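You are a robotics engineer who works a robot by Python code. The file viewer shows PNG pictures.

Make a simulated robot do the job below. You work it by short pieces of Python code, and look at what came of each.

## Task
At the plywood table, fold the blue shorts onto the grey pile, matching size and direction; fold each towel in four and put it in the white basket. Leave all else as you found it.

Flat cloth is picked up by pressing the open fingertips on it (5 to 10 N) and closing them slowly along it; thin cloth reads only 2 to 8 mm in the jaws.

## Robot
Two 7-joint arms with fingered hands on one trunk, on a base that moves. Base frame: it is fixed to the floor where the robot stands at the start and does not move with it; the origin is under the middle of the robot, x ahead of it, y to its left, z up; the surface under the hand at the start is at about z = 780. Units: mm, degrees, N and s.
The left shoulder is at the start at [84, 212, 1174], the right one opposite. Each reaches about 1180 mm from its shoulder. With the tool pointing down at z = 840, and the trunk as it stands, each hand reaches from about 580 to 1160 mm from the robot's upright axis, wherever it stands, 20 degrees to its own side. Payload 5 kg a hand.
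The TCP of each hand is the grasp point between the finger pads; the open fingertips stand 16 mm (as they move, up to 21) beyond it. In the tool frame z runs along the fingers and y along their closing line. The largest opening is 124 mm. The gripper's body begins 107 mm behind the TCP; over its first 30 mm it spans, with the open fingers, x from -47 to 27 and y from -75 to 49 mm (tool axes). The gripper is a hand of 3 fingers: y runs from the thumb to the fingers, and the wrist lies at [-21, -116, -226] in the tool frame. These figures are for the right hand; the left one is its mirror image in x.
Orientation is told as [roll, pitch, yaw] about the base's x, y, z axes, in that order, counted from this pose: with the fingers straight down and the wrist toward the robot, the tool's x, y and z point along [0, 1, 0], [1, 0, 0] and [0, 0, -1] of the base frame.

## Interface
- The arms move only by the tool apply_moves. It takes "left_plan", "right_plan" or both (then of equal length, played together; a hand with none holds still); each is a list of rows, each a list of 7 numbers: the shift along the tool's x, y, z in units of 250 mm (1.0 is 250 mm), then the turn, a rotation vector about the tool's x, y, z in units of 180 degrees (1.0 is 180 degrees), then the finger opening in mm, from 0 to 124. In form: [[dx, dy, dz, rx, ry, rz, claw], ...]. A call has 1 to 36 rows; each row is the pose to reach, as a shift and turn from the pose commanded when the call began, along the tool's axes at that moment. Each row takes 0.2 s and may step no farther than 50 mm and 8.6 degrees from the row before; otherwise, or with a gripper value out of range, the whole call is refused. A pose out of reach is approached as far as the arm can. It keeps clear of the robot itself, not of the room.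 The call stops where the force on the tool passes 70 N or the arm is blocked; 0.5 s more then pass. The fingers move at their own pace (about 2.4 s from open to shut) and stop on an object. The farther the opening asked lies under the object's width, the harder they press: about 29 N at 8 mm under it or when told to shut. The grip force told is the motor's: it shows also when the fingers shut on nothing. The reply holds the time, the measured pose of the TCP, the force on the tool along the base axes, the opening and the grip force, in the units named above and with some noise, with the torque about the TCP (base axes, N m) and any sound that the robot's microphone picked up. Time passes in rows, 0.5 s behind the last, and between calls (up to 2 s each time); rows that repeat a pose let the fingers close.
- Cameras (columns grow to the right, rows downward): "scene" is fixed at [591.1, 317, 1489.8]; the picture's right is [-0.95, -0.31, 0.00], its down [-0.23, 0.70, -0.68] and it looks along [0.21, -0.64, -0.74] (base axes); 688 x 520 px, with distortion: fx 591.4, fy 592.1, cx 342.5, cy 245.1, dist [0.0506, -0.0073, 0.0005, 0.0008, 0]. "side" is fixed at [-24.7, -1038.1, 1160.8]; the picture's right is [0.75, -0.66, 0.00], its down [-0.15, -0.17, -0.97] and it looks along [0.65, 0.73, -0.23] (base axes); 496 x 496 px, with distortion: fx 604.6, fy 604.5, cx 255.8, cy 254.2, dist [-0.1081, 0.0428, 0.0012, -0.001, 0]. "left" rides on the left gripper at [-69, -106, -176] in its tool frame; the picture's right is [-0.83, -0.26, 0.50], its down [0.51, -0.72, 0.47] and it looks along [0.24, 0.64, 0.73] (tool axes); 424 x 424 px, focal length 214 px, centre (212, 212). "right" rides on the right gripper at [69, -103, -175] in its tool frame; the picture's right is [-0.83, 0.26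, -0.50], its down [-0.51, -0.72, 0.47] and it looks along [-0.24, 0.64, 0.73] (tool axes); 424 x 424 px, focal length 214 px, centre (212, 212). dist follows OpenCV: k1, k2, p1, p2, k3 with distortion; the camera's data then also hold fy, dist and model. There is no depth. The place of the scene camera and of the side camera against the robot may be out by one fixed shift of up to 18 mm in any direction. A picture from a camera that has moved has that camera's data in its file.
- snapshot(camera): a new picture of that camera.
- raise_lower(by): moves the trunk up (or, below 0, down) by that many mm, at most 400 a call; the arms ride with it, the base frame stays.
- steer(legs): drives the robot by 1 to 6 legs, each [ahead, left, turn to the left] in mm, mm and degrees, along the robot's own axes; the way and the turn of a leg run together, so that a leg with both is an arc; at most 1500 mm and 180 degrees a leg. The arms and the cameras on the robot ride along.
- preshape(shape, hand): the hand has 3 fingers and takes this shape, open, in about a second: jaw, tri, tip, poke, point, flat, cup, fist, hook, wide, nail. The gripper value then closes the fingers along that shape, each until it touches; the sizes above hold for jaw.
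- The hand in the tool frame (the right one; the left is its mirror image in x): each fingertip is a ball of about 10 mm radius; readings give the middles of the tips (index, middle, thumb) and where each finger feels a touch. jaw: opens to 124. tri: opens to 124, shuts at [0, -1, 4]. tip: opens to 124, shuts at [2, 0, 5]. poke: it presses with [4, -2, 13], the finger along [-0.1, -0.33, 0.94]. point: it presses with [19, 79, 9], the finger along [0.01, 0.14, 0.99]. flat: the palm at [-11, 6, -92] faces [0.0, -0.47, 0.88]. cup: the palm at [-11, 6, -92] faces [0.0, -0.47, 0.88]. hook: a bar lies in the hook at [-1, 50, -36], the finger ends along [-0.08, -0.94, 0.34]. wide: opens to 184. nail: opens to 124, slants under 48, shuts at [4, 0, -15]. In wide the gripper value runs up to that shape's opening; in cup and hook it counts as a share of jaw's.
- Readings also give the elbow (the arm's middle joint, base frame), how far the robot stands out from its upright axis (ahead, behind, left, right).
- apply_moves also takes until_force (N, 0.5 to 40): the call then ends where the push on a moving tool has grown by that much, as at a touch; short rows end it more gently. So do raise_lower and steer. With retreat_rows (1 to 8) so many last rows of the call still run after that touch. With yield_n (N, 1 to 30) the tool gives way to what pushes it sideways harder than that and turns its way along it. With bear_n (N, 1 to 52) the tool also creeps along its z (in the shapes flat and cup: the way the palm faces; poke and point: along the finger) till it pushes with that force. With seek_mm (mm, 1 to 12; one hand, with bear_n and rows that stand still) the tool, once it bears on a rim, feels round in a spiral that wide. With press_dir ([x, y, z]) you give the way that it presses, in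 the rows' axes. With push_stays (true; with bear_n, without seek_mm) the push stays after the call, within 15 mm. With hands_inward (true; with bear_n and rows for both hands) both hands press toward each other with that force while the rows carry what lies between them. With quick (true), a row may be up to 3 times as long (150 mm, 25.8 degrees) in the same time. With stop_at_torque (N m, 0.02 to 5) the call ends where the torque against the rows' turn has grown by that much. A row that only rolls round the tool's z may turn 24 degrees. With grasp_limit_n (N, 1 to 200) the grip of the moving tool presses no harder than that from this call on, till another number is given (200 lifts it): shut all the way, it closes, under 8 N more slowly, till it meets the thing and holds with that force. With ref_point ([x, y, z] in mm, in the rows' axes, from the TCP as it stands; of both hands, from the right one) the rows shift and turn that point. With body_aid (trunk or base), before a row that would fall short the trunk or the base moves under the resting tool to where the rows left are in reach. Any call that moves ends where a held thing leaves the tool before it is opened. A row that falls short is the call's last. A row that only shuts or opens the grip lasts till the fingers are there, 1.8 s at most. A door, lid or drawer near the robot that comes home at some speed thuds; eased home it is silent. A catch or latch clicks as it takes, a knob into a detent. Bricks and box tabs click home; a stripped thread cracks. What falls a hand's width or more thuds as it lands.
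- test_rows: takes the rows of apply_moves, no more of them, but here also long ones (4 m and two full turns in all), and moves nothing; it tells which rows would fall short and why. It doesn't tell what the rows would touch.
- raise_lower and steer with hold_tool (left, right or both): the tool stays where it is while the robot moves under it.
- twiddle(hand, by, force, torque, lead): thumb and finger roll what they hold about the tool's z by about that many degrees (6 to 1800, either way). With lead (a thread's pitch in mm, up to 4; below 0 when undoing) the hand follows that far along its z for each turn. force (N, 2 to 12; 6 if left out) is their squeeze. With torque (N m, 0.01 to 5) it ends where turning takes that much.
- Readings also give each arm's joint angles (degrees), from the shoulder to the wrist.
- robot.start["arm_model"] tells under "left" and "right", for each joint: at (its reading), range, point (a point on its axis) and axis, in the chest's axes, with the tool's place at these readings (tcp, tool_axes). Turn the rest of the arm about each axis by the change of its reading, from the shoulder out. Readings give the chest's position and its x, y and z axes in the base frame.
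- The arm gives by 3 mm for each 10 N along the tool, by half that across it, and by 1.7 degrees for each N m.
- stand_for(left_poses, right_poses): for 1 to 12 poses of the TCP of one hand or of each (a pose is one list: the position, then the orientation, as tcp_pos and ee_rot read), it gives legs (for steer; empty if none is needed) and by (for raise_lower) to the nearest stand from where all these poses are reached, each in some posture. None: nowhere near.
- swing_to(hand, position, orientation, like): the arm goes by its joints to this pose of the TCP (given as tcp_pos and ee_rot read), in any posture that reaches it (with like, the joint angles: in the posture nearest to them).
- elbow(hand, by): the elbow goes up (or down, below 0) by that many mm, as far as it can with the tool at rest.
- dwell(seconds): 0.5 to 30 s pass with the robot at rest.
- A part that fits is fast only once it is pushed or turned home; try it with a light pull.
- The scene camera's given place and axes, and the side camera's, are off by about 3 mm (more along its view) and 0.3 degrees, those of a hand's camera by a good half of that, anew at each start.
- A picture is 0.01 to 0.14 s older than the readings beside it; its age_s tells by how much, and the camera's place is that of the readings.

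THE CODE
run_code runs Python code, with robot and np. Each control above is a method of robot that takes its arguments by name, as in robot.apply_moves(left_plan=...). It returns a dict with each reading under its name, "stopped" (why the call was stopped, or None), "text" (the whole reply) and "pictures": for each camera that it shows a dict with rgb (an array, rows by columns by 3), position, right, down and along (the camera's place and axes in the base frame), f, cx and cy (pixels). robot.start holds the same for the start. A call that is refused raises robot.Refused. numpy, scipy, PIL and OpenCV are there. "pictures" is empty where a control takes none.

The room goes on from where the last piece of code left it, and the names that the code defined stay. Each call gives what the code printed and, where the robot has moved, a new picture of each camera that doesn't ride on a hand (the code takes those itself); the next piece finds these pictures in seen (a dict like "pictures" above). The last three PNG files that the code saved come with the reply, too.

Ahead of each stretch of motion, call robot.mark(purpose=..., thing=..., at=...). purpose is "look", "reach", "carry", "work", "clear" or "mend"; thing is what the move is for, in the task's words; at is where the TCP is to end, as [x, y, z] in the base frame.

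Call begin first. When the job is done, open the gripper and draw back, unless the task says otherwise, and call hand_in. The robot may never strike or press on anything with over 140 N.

Request:
begin()

```text
The code runs in /workdir/runs/start0.
t: 0.0
left_tcp_pos: [820.8, 95.7, 939.1]
left_ee_rot: [0.1, 0.2, 0.0]
left_contact_force: [0.0, 0.0, 0.0]
left_wrist_torque: [0.0, 0.0, 0.0]
left_grip_width: 123.6
left_grasp_force: 0.1
left_shape: jaw
left_fingertips: [[-8.9, 71.1, 3.6], [15.9, 71.5, 5.5], [0.0, -72.1, 2.1]]
left_joint angles: [76.6, 12.8, -23.8, 103.0, 15.4, -105.0, 26.6]
left_elbow: [439.1, 303.1, 865.0]
right_tcp_pos: [621.6, -419.9, 945.4]
right_ee_rot: [-0.2, -0.1, -0.2]
right_contact_force: [0.0, 0.0, 0.0]
right_wrist_torque: [0.0, 0.0, 0.0]
right_grip_width: 123.6
right_grasp_force: 0.0
right_shape: jaw
right_fingertips: [[9.4, 71.1, 3.7], [-16.0, 72.0, 5.1], [-0.5, -71.8, 1.7]]
right_joint angles: [18.9, 112.5, -0.7, 126.4, 66.0, -40.2, 58.3]
right_elbow: [159.1, -654.0, 1345.1]
trunk travel left (down, up): [-368.0, 195.0]
robot x, y, heading: [1.9, 0.5, -0.3]
stands out: [920.0, 280.0, 380.0, 750.0]
chest position: [66.5, 0.2, 1184.7]
chest axes: [[0.8517, 0.0, -0.524], [0.0, 1.0, 0.0], [0.524, 0.0, 0.8517]]
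at 0 s; pictures: scene, side
```

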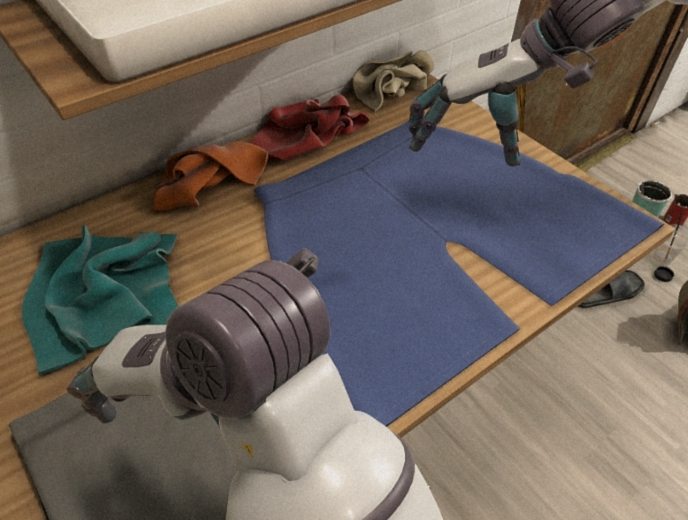

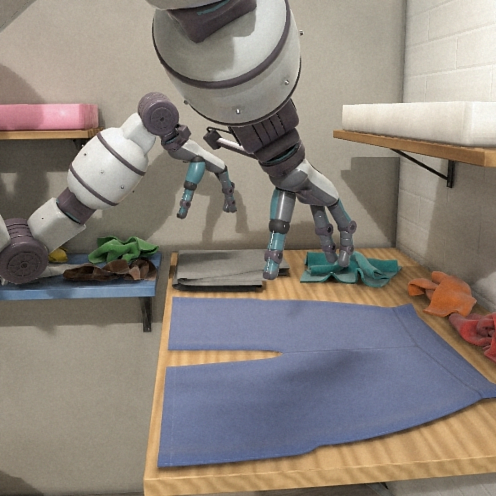

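```python
import numpy as np, cv2, json
from PIL import Image
print(robot.start.keys())
print(robot.start['text'] if 'text' in robot.start else '')
for k,v in robot.start['pictures'].items():
    print(k,{a:b for a,b in v.items() if a!='rgb'})
print(robot.start['arm_model'])
def save(name,rgb,s=2):
    im=Image.fromarray(np.asarray(rgb).astype(np.uint8))
    im=im.resize((int(im.width*s),int(im.height*s)),Image.LANCZOS); im.save(name)
L=robot.snapshot(camera='left'); R=robot.snapshot(camera='right')
print(L.keys())
save('l.png',L['pictures']['left']['rgb']); save('r.png',R['pictures']['right']['rgb'])
save('s.png',robot.start['pictures']['scene']['rgb'])
for k,v in L['pictures'].items():
    print(k,{a:b for a,b in v.items() if a!='rgb'})
for k,v in R['pictures'].items():
    print(k,{a:b for a,b in v.items() if a!='rgb'})
print([m for m in dir(robot) if not m.startswith('_')])
```

```text
dict_keys(['stopped', 'text', 't', 'left_tcp_pos', 'left_ee_rot', 'left_contact_force', 'left_wrist_torque', 'left_grip_width', 'left_grasp_force', 'left_shape', 'left_fingertips', 'left_joint angles', 'left_elbow', 'right_tcp_pos', 'right_ee_rot', 'right_contact_force', 'right_wrist_torque', 'right_grip_width', 'right_grasp_force', 'right_shape', 'right_fingertips', 'right_joint angles', 'right_elbow', 'trunk travel left (down, up)', 'robot x, y, heading', 'stands out', 'chest position', 'chest axes', 'pictures', 'arm_model'])
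t: 0.0
left_tcp_pos: [820.8, 95.7, 939.1]
left_ee_rot: [0.1, 0.2, 0.0]
left_contact_force: [0.0, 0.0, 0.0]
left_wrist_torque: [0.0, 0.0, 0.0]
left_grip_width: 123.6
left_grasp_force: 0.1
left_shape: jaw
left_fingertips: [[-8.9, 71.1, 3.6], [15.9, 71.5, 5.5], [0.0, -72.1, 2.1]]
left_joint angles: [76.6, 12.8, -23.8, 103.0, 15.4, -105.0, 26.6]
left_elbow: [439.1, 303.1, 865.0]
right_tcp_pos: [621.6, -419.9, 945.4]
right_ee_rot: [-0.2, -0.1, -0.2]
right_contact_force: [0.0, 0.0, 0.0]
right_wrist_torque: [0.0, 0.0, 0.0]
right_grip_width: 123.6
right_grasp_force: 0.0
right_shape: jaw
right_fingertips: [[9.4, 71.1, 3.7], [-16.0, 72.0, 5.1], [-0.5, -71.8, 1.7]]
right_joint angles: [18.9, 112.5, -0.7, 126.4, 66.0, -40.2, 58.3]
right_elbow: [159.1, -654.0, 1345.1]
trunk travel left (down, up): [-368.0, 195.0]
robot x, y, heading: [1.9, 0.5, -0.3]
stands out: [920.0, 280.0, 380.0, 750.0]
chest position: [66.5, 0.2, 1184.7]
chest axes: [[0.8517, 0.0, -0.524], [0.0, 1.0, 0.0], [0.524, 0.0, 0.8517]]
scene {'position': array([ 591.1,  317. , 1489.8]), 'right': array([-0.9519, -0.3065,  0.    ]), 'down': array([-0.2258,  0.7012, -0.6763]), 'along': array([ 0.2073, -0.6437, -0.7367]), 'f': 591.4, 'cx': 342.5, 'cy': 245.1, 'fy': 592.1, 'dist': array([ 0.0506, -0.0073,  0.0005,  0.0008,  0.    ]), 'model': 'radial', 'age_s': 0.103}
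right {'position': array([ 519.5, -349.7, 1119.4]), 'right': array([ 0.2594, -0.8258,  0.5007]), 'down': array([-0.7213, -0.5104, -0.4681]), 'along': array([ 0.6422, -0.2398, -0.7282]), 'f': 214.3, 'cx': 212.0, 'cy': 212.0, 'age_s': 0.113}
left {'position': array([ 714.8,   27.6, 1115.3]), 'right': array([-0.2588, -0.8283, -0.4967]), 'down': array([-0.7239,  0.5069, -0.468 ]), 'along': array([ 0.6395,  0.2384, -0.7309]), 'f': 214.3, 'cx': 212.0, 'cy': 212.0, 'age_s': 0.112}
side {'position': array([  -24.7, -1038.1,  1160.8]), 'right': array([ 0.7483, -0.6634,  0.    ]), 'down': array([-0.1543, -0.1741, -0.9726]), 'along': array([ 0.6452,  0.7277, -0.2326]), 'f': 604.6, 'cx': 255.8, 'cy': 254.2, 'fy': 604.5, 'dist': array([-0.1081,  0.0428,  0.0012, -0.001 ,  0.    ]), 'model': 'radial', 'age_s': 0.122}
{'left': {'at': [76.55, 12.77, -23.83, 102.99, 15.35, -104.98, 26.59], 'range': [[-66.0, 170.0], [-23.0, 147.0], [-147.0, 147.0], [2.0, 144.0], [-164.0, 164.0], [-115.0, 115.0], [-172.0, 172.0]], 'point': [[20.0, 127.9, 0.0], [20.0, 211.7, 0.0], [156.1, 243.5, -32.6], [484.5, 303.4, -77.3], [531.3, 246.6, 48.6], [554.9, 116.4, 318.2], [606.0, 116.5, 297.9]], 'axis': [[0.0, -1.0, 0.0], [0.2325, 0.0, 0.9726], [-0.9485, -0.2211, 0.2268], [0.1028, -0.8921, -0.44], [-0.0787, 0.4336, -0.8977], [-0.1634, -0.8939, -0.4175], [-0.9296, -0.0021, 0.3685]], 'slides': [False, False, False, False, False, False, False], 'tcp': [771.2, 95.7, 185.9], 'tool_axes': [[-0.0017, 1.0, 0.0015], [0.8538, 0.0007, 0.5207], [0.5207, 0.0022, -0.8537]]}, 'right': {'at': [18.89, 112.5, -0.65, 126.45, 65.98, -40.19, 58.3], 'range': [[-66.0, 170.0], [-23.0, 147.0], [-147.0, 147.0], [2.0, 144.0], [-164.0, 164.0], [-115.0, 115.0], [-172.0, 172.0]], 'point': [[20.0, -128.0, 0.0], [20.0, -211.7, 0.0], [2.2, -344.3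, 51.9], [-5.2, -653.9, 184.4], [129.8, -603.6, 206.9], [381.3, -439.8, 218.1], [432.5, -440.1, 198.1]], 'axis': [[0.0, -1.0, 0.0], [-0.9461, 0.0, -0.3238], [-0.1239, -0.9239, 0.362], [-0.2884, 0.3826, 0.8778], [0.8374, 0.5454, 0.0374], [0.3068, -0.5255, 0.7935], [0.9316, -0.0047, -0.3634]], 'slides': [False, False, False, False, False, False, False], 'tcp': [598.4, -419.7, 87.0], 'tool_axes': [[0.0045, 1.0, -0.0016], [0.8509, -0.003, 0.5254], [0.5254, -0.0037, -0.8509]]}}
dict_keys(['stopped', 'text', 'taken', 'pictures'])
left {'position': array([ 714.8,   27.6, 1115.3]), 'right': array([-0.2588, -0.8283, -0.4967]), 'down': array([-0.7239,  0.5069, -0.468 ]), 'along': array([ 0.6395,  0.2384, -0.7309]), 'f': 214.3, 'cx': 212.0, 'cy': 212.0, 'age_s': 0.112}
right {'position': array([ 519.5, -349.7, 1119.4]), 'right': array([ 0.2594, -0.8258,  0.5007]), 'down': array([-0.7213, -0.5104, -0.4681]), 'along': array([ 0.6422, -0.2398, -0.7282]), 'f': 214.3, 'cx': 212.0, 'cy': 212.0, 'age_s': 0.113}
['Refused', 'start']
at 0 s; pictures: l.png, r.png, s.png
```

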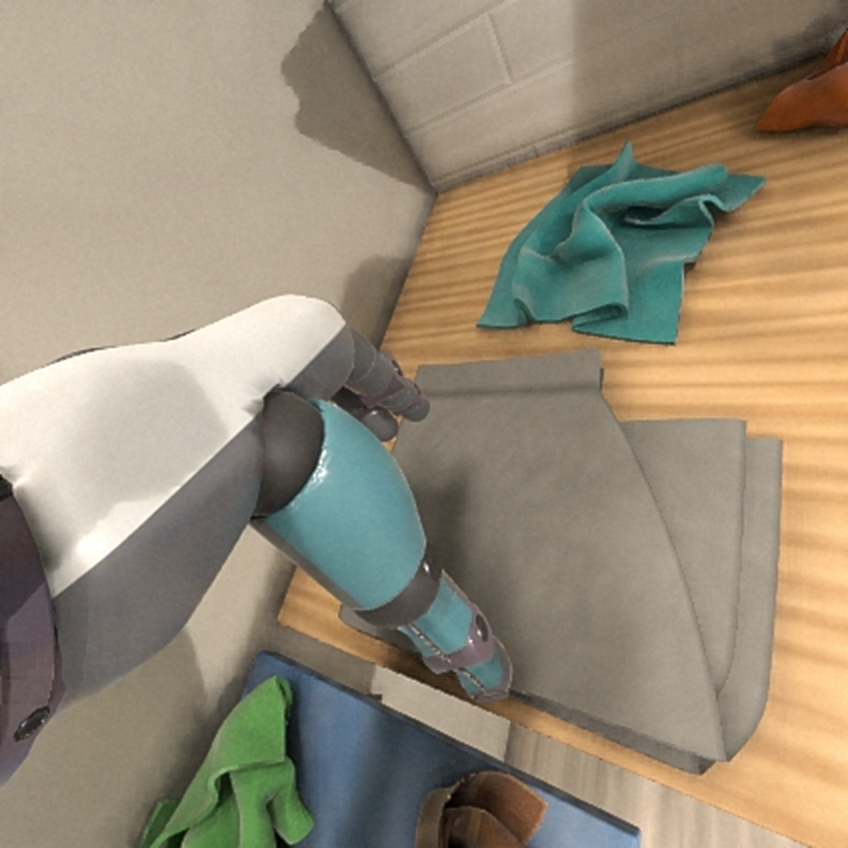

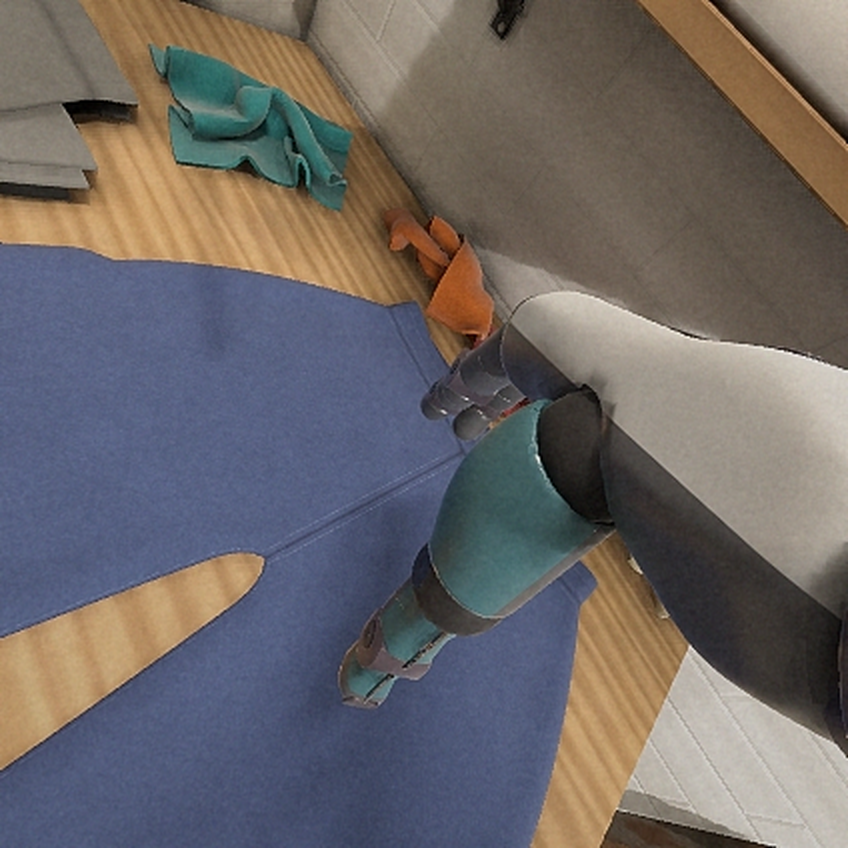

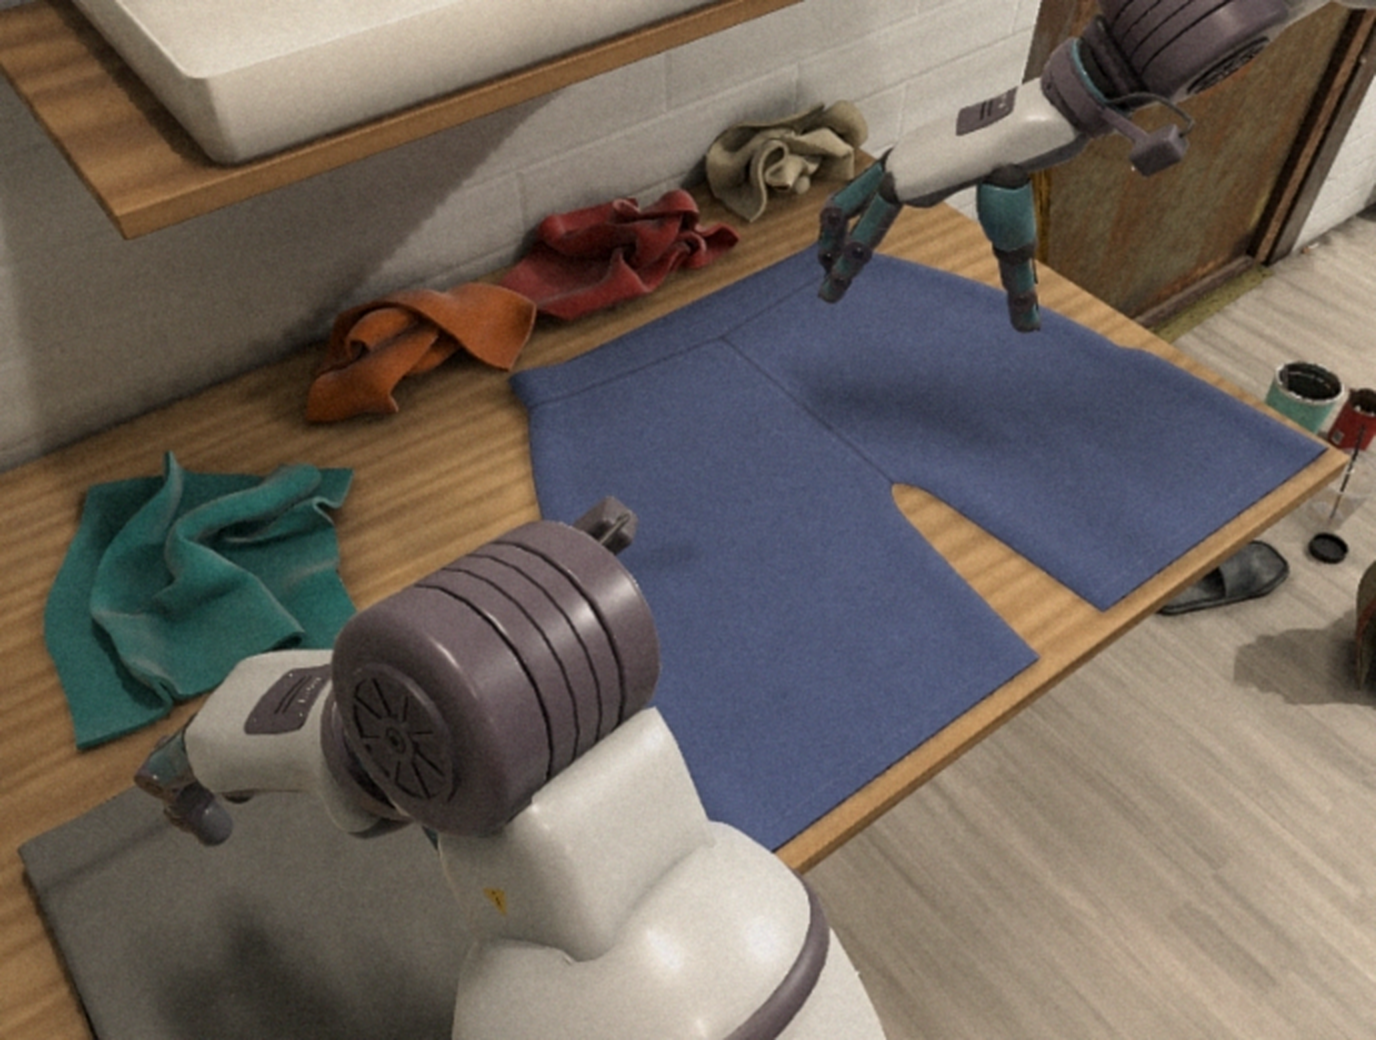

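```python
from scipy.spatial.transform import Rotation as Rot
from PIL import ImageDraw
def proj(cam,P):
    P=np.asarray(P,float); sh=P.shape[:-1]; P=P.reshape(-1,3)-np.asarray(cam['position'])
    x=P@cam['right']; y=P@cam['down']; z=P@cam['along']
    zz=np.where(z>1e-3,z,1e-3)
    a=x/zz; b=y/zz
    bad=z<=1e-3
    if 'dist' in cam:
        k1,k2,p1,p2,k3=cam['dist']; r2=a*a+b*b
        bad|=r2>1.2
        g=1+k1*r2+k2*r2**2+k3*r2**3
        a,b=a*g+2*p1*a*b+p2*(r2+2*a*a), b*g+p1*(r2+2*b*b)+2*p2*a*b
    u=cam['f']*a+cam['cx']; v=cam.get('fy',cam['f'])*b+cam['cy']
    u[bad]=-1e4; v[bad]=-1e4
    return np.stack([u,v],-1).reshape(sh+(2,))
def ray(cam,u,v):
    a=(u-cam['cx'])/cam['f']; b=(v-cam['cy'])/cam.get('fy',cam['f'])
    if 'dist' in cam:
        K=np.array([[cam['f'],0,cam['cx']],[0,cam['fy'],cam['cy']],[0,0,1]])
        a,b=cv2.undistortPoints(np.array([[[u,v]]],float),K,np.array(cam['dist']))[0,0]
    d=a*np.asarray(cam['right'])+b*np.asarray(cam['down'])+np.asarray(cam['along'])
    return d/np.linalg.norm(d)
def hit(cam,u,v,z=780):
    d=ray(cam,u,v); p=np.asarray(cam['position']); return p+d*(z-p[2])/d[2]
def tri(obs):
    A=np.zeros((3,3)); b=np.zeros(3)
    for cam,u,v in obs:
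        d=ray(cam,u,v); M=np.eye(3)-np.outer(d,d); A+=M; b+=M@cam['position']
    P=np.linalg.solve(A,b)
    return P,[np.round(proj(c,P)-[u,v],1) for c,u,v in obs]
def top(cam,z=780,x0=200,x1=1400,y0=-900,y1=600,res=1.5,grid=100):
    xs=np.arange(x1,x0,-res); ys=np.arange(y1,y0,-res)
    X,Y=np.meshgrid(xs,ys,indexing='ij')
    uv=proj(cam,np.stack([X,Y,np.full_like(X,z)],-1)).astype(np.float32)
    im=cv2.remap(np.asarray(cam['rgb']).astype(np.uint8),uv[...,0],uv[...,1],cv2.INTER_CUBIC)
    im=Image.fromarray(im); d=ImageDraw.Draw(im,'RGBA')
    if grid:
        for x in np.arange(np.ceil(x0/grid)*grid,x1,grid):
            r=(x1-x)/res; d.line([(0,r),(im.width,r)],fill=(255,255,255,60)); d.text((2,r),str(int(x)),fill=(255,255,0,255))
        for y in np.arange(np.ceil(y0/grid)*grid,y1,grid):
            c=(y1-y)/res; d.line([(c,0),(c,im.height)],fill=(255,255,255,60)); d.text((c,2),str(int(y)),fill=(255,255,0,255))
    return im
P0=robot.start['pictures']
top(P0['scene']).save('a.png'); top(P0['left']).save('b.png'); top(P0['right']).save('c.png')
```

```text
at 0 s; pictures: a.png, b.png, c.png
```

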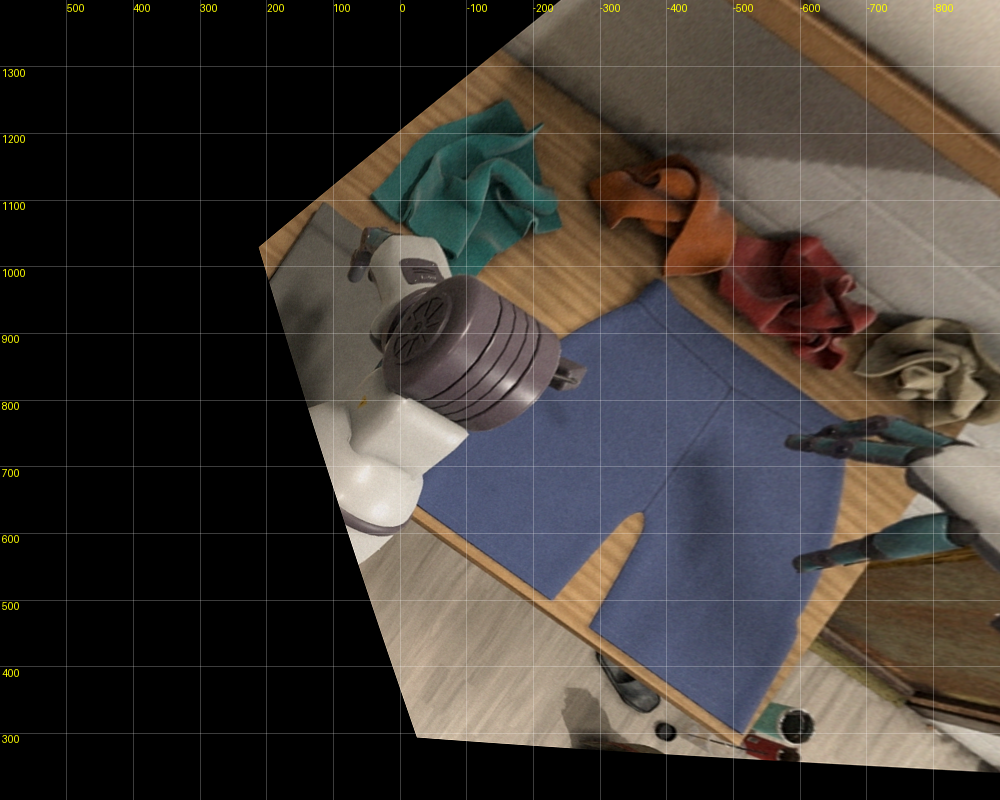

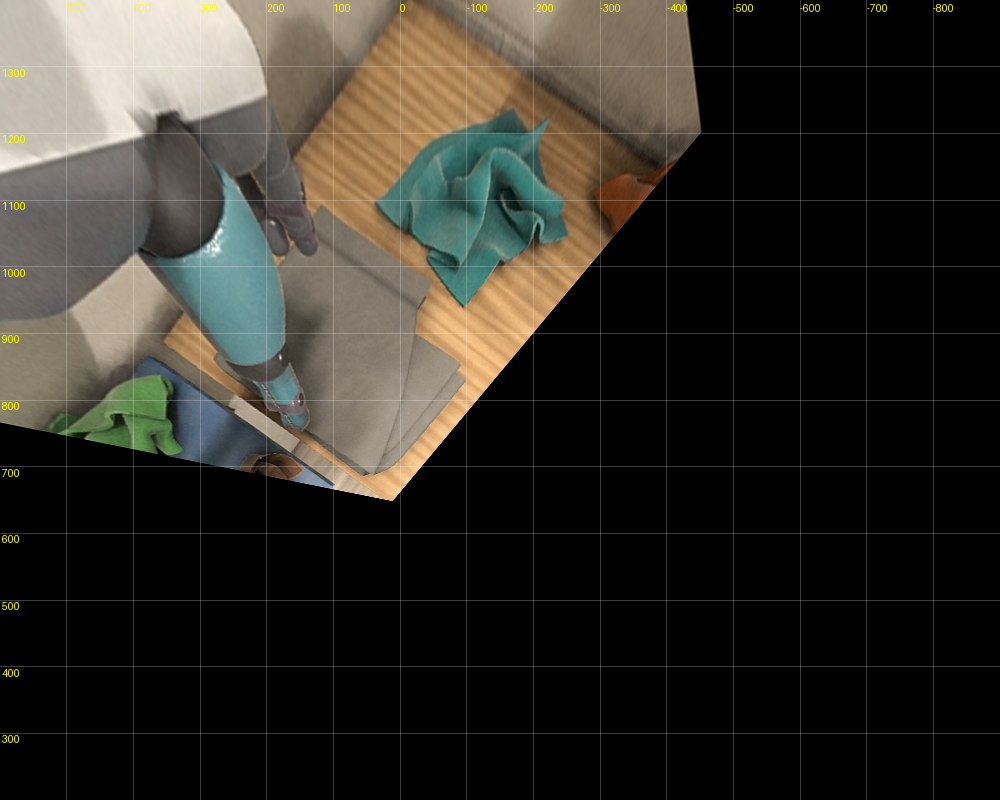

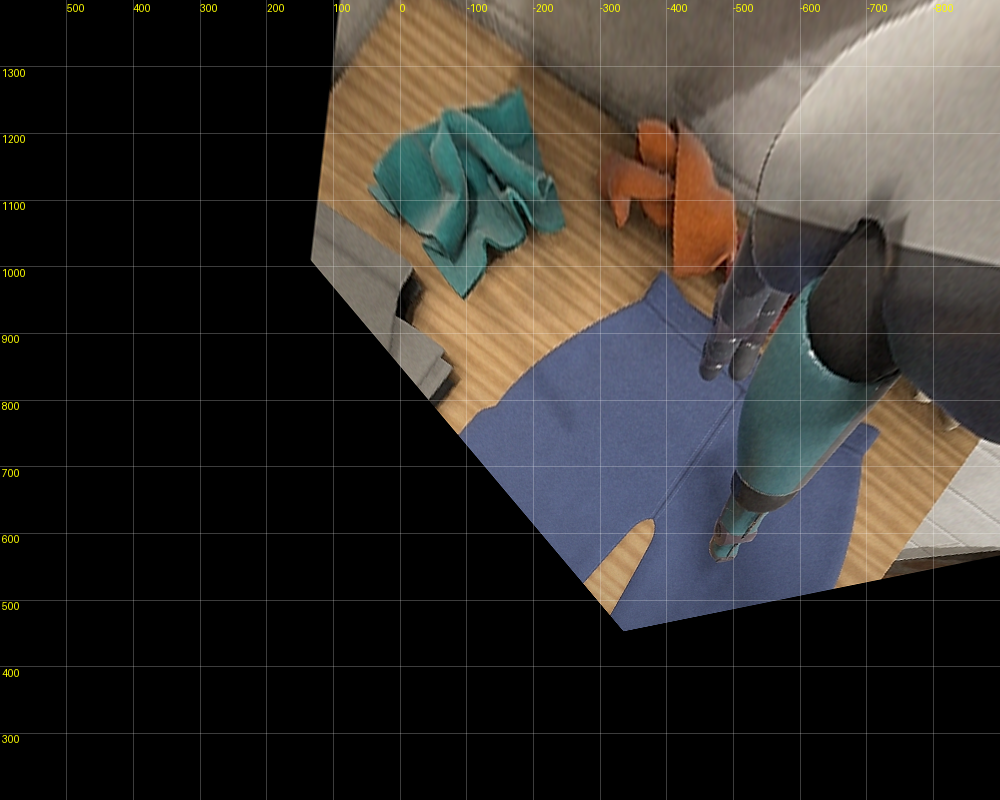

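```python
save('d.png',P0['side']['rgb'],2.5); top(P0['side'],x0=100,x1=1500,y0=-900,y1=1000,res=2).save('e.png')
```

```text
at 0 s; pictures: d.png, e.png
```

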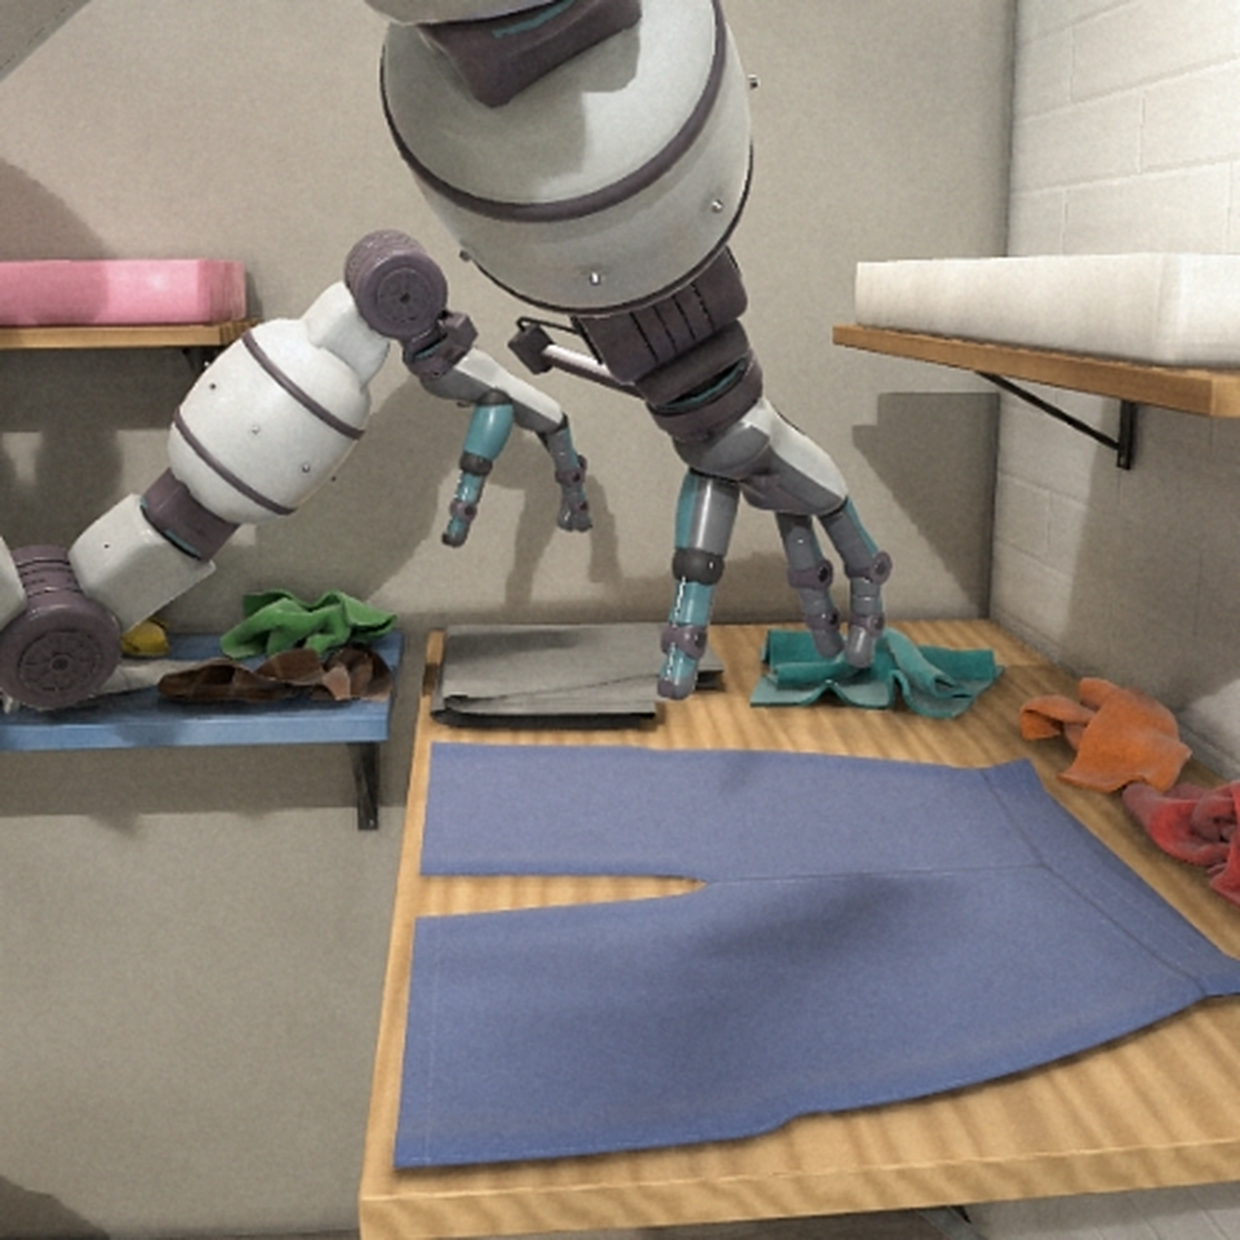

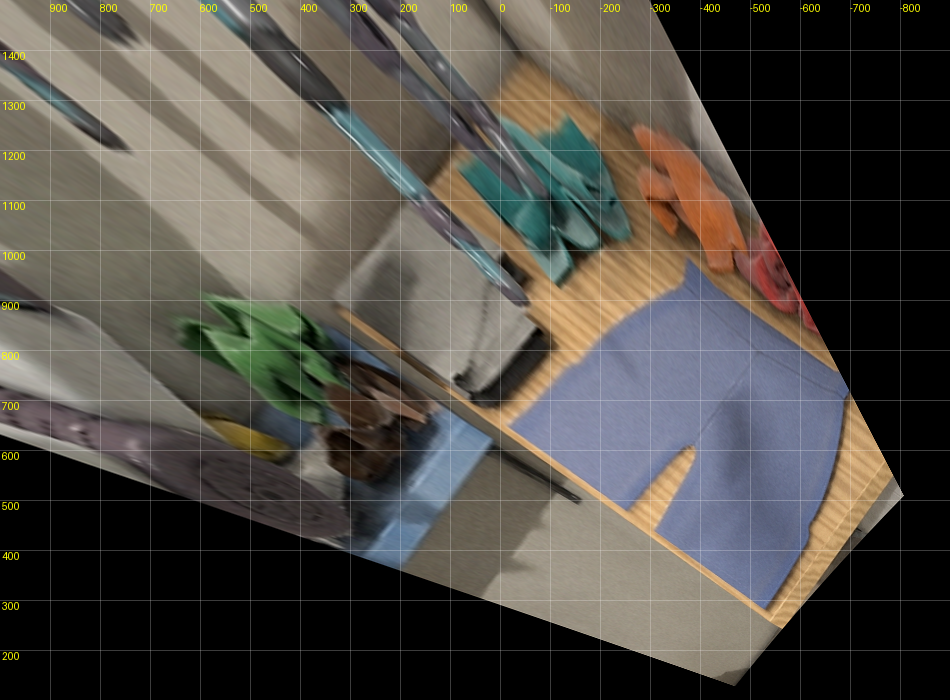

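```python
def snap(cam,n=6):
    acc=None
    for i in range(n):
        p=robot.snapshot(camera=cam)['pictures'][cam]
        acc=p['rgb'].astype(float) if acc is None else acc+p['rgb']
    p=dict(p); p['rgb']=np.clip(acc/n,0,255).round().astype(np.uint8); return p
S0=snap('scene',12); D0=snap('side',12); L0=snap('left',8); R0=snap('right',8)
def crop(name,p,box,s=4,g=1.0):
    a=np.asarray(p['rgb'])[box[1]:box[3],box[0]:box[2]].astype(float)
    a=255*(a/255)**g
    save(name,a,s)
crop('a.png',S0,(130,30,470,230),4,0.75)
crop('b.png',S0,(0,190,220,400),5,0.75)
crop('c.png',D0,(280,220,496,380),6,0.8)
print(robot.snapshot(camera='scene')['text'])
```

```text
taken
at 0 s; pictures: a.png, b.png, c.png
```

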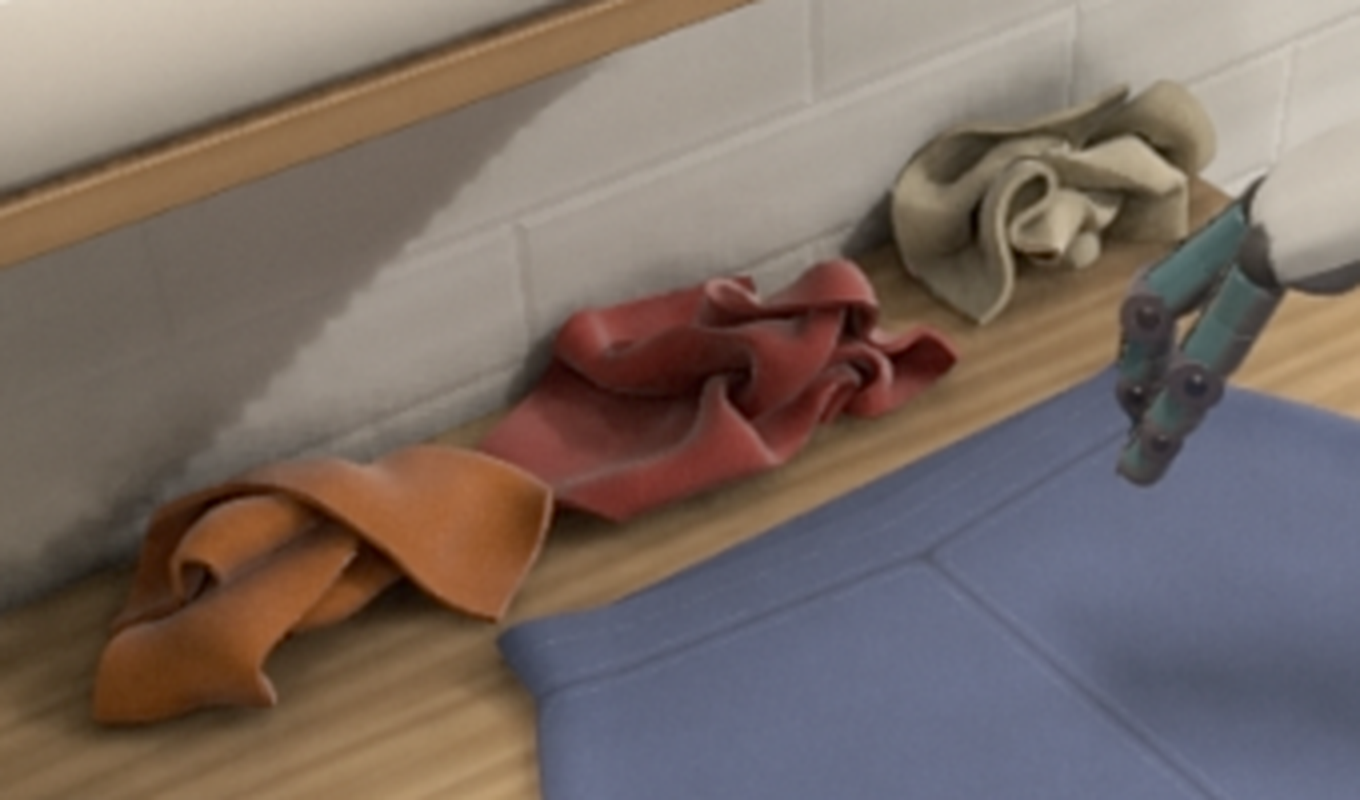

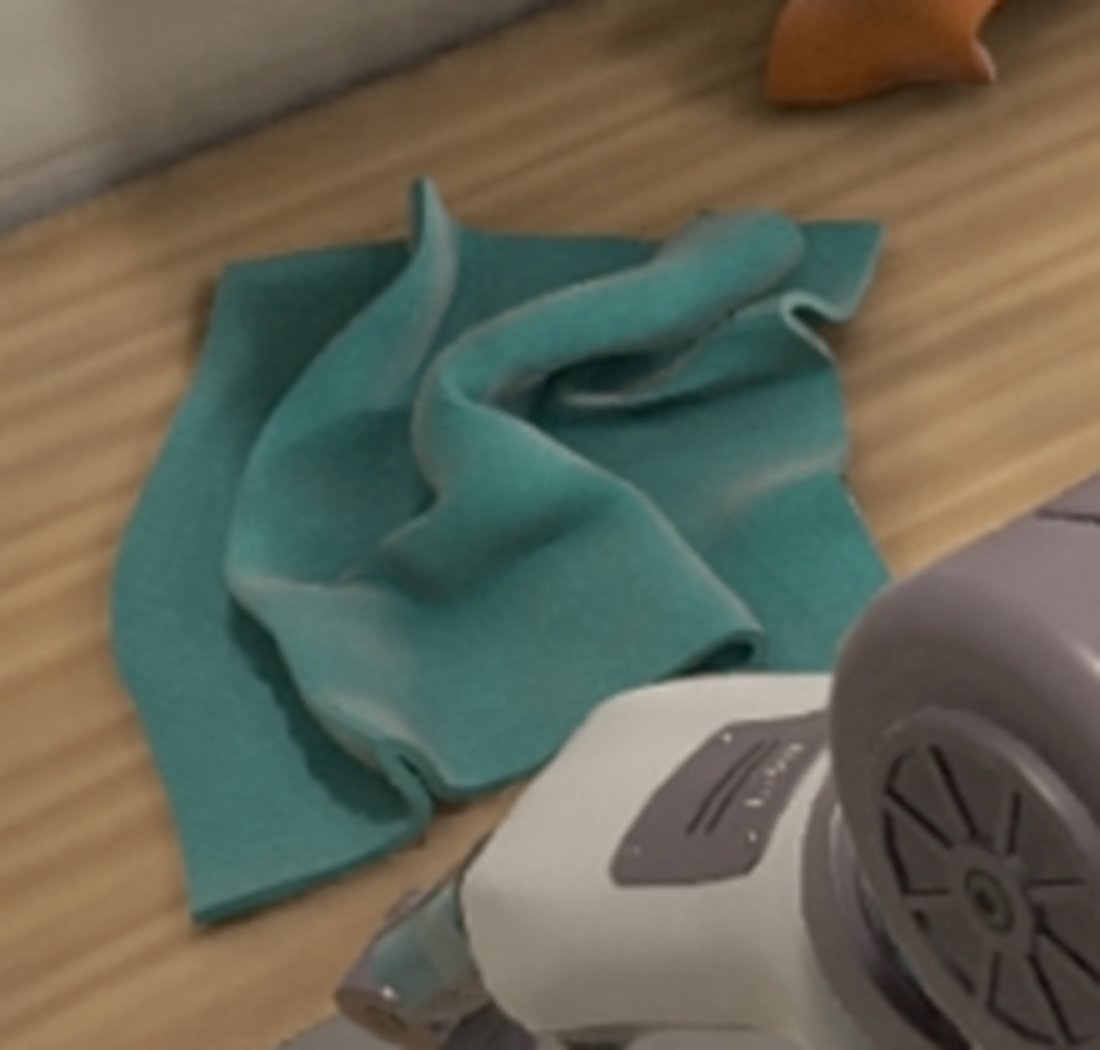

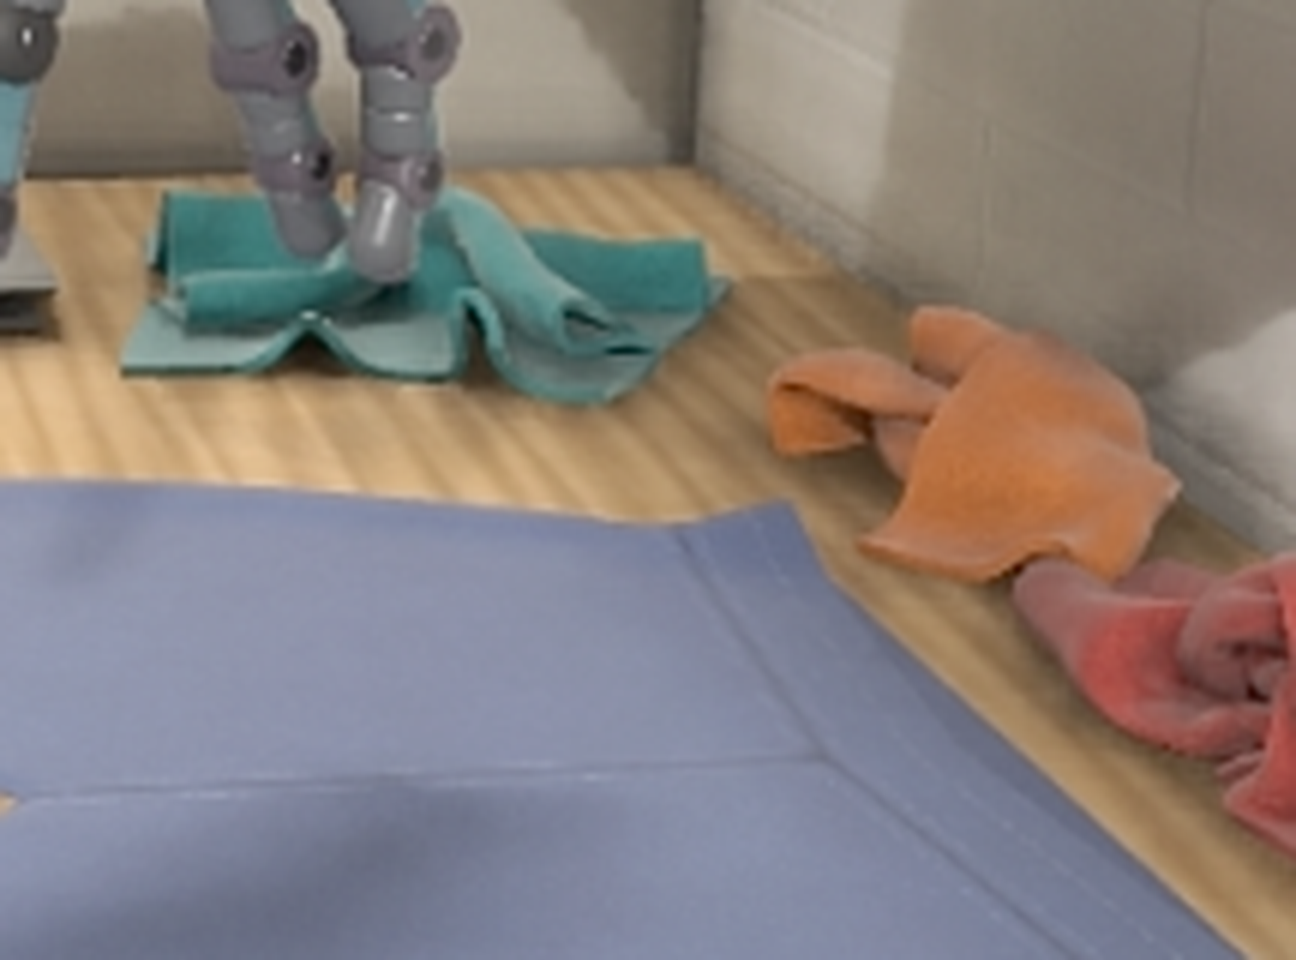

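```python
def cropg(name,p,box,s=4,g=1.0,step=20):
    a=np.asarray(p['rgb'])[box[1]:box[3],box[0]:box[2]].astype(float)
    a=(255*(a/255)**g).astype(np.uint8)
    im=Image.fromarray(a).resize((a.shape[1]*s,a.shape[0]*s),Image.BICUBIC); d=ImageDraw.Draw(im,'RGBA')
    if step:
        for u in range((box[0]//step+1)*step,box[2],step):
            c=(u-box[0]+0.5)*s; d.line([(c,0),(c,im.height)],fill=(255,255,255,45)); d.text((c+2,2),str(u),fill=(255,255,0,255))
        for v in range((box[1]//step+1)*step,box[3],step):
            r=(v-box[1]+0.5)*s; d.line([(0,r),(im.width,r)],fill=(255,255,255,45)); d.text((2,r+2),str(v),fill=(255,255,0,255))
    if name: im.save(name)
    return im
cropg('a.png',L0,(150,150,424,424),4,0.9,0)
cropg('b.png',D0,(160,230,310,310),9,0.8,0)
cropg('c.png',R0,(0,0,280,200),5,0.8,0)
```

```text
at 0 s; pictures: a.png, b.png, c.png
```

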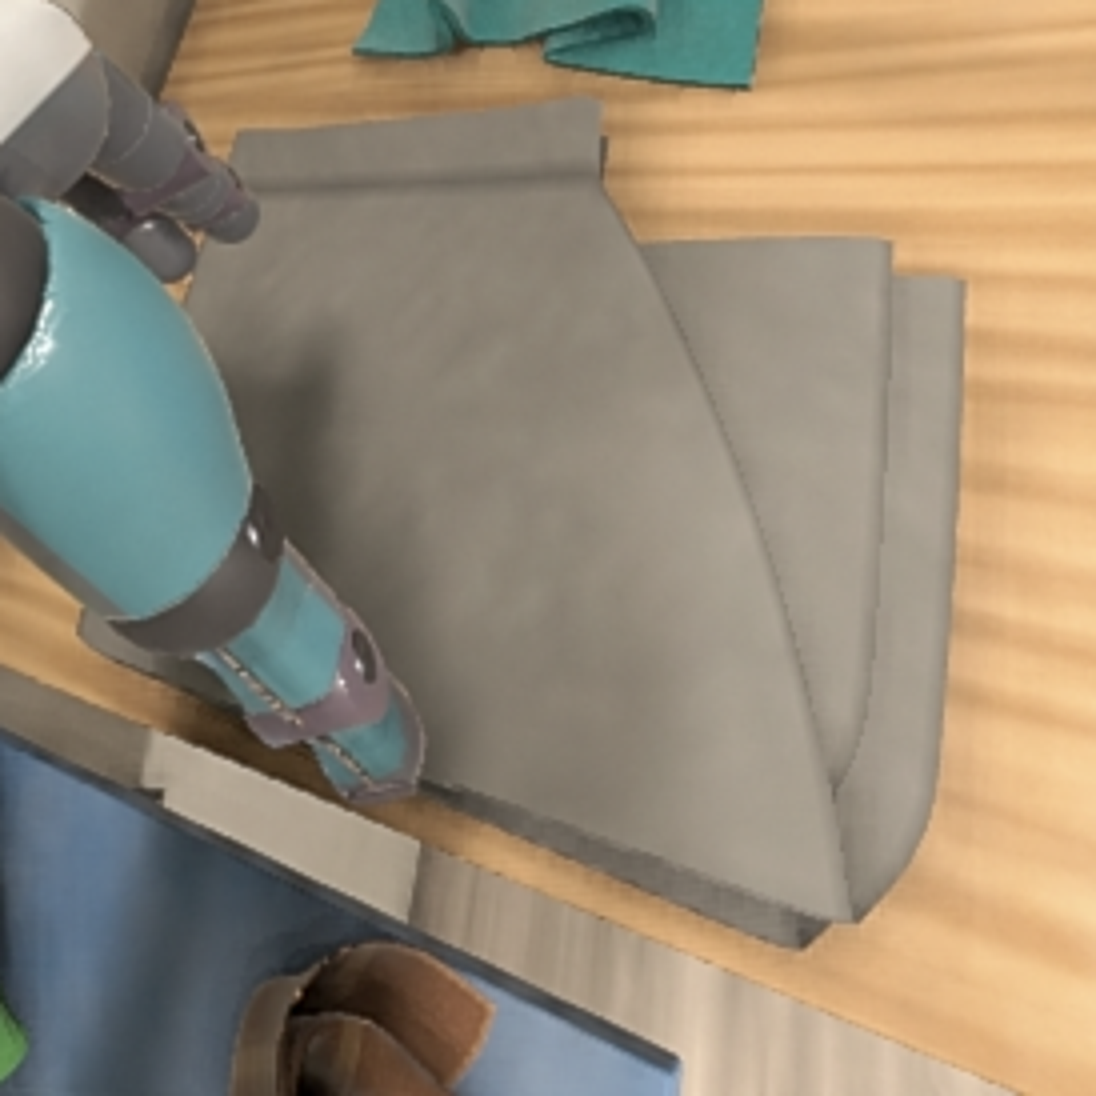

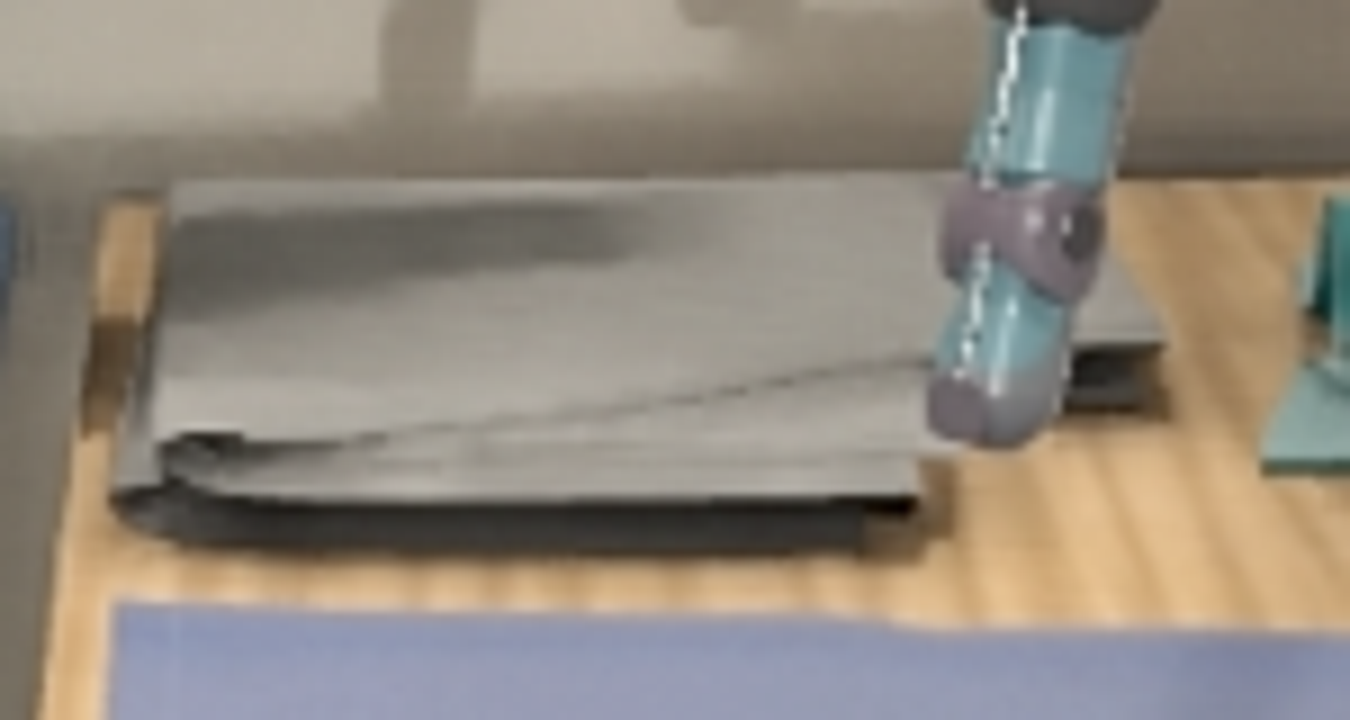

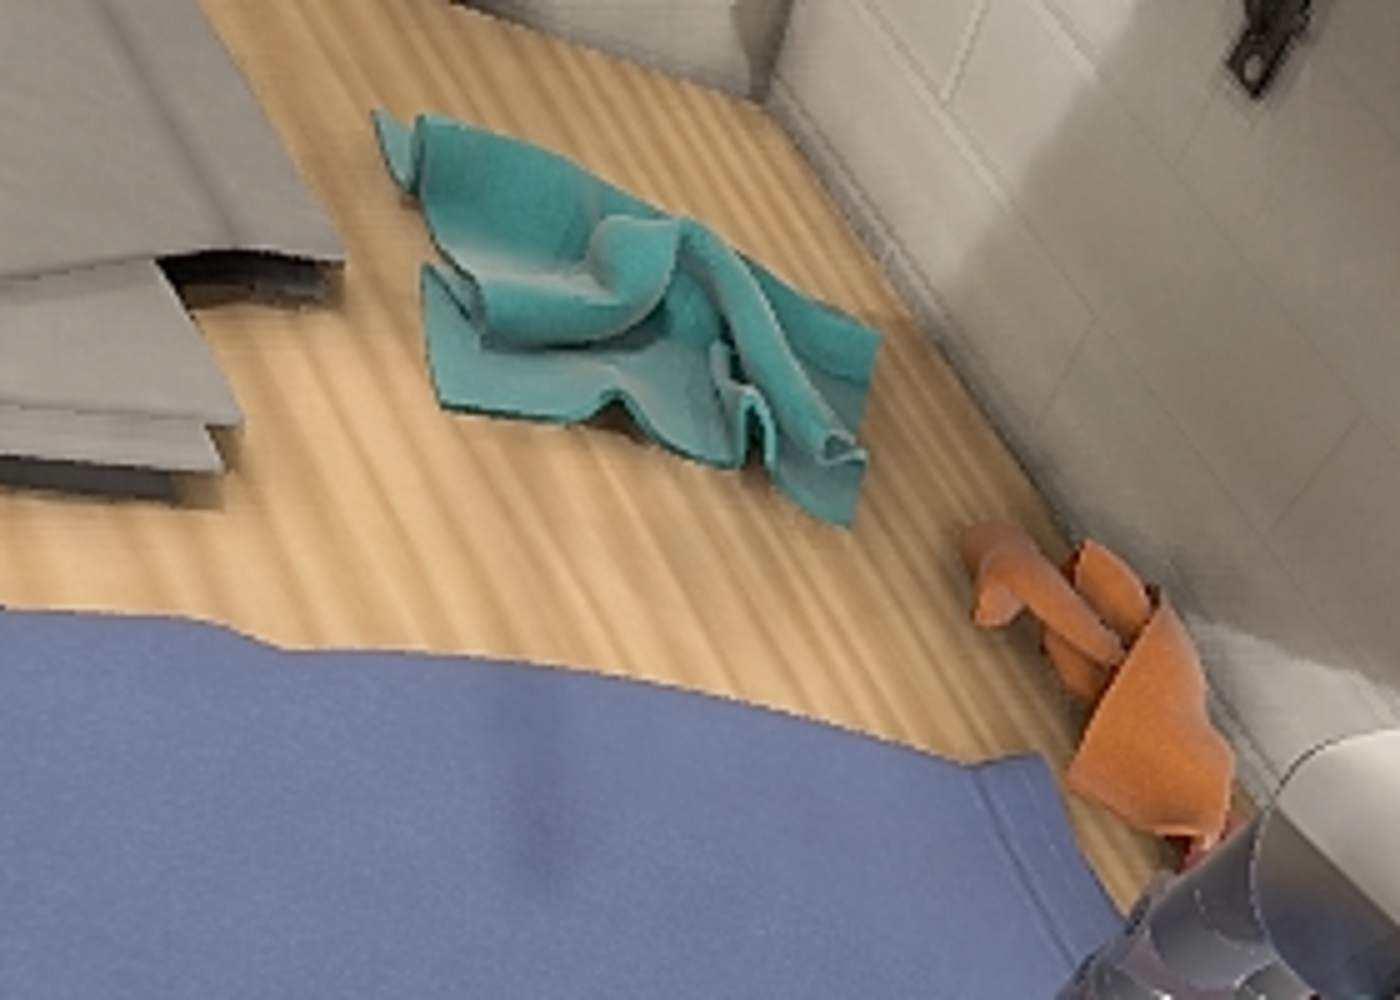

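```python
cropg('a.png',S0,(0,0,344,260),4,0.9,20)
cropg('b.png',S0,(344,100,688,440),4,0.9,20)
cropg('c.png',D0,(130,80,496,496),3,0.9,20)
```

```text
at 0 s; pictures: a.png, b.png, c.png
```

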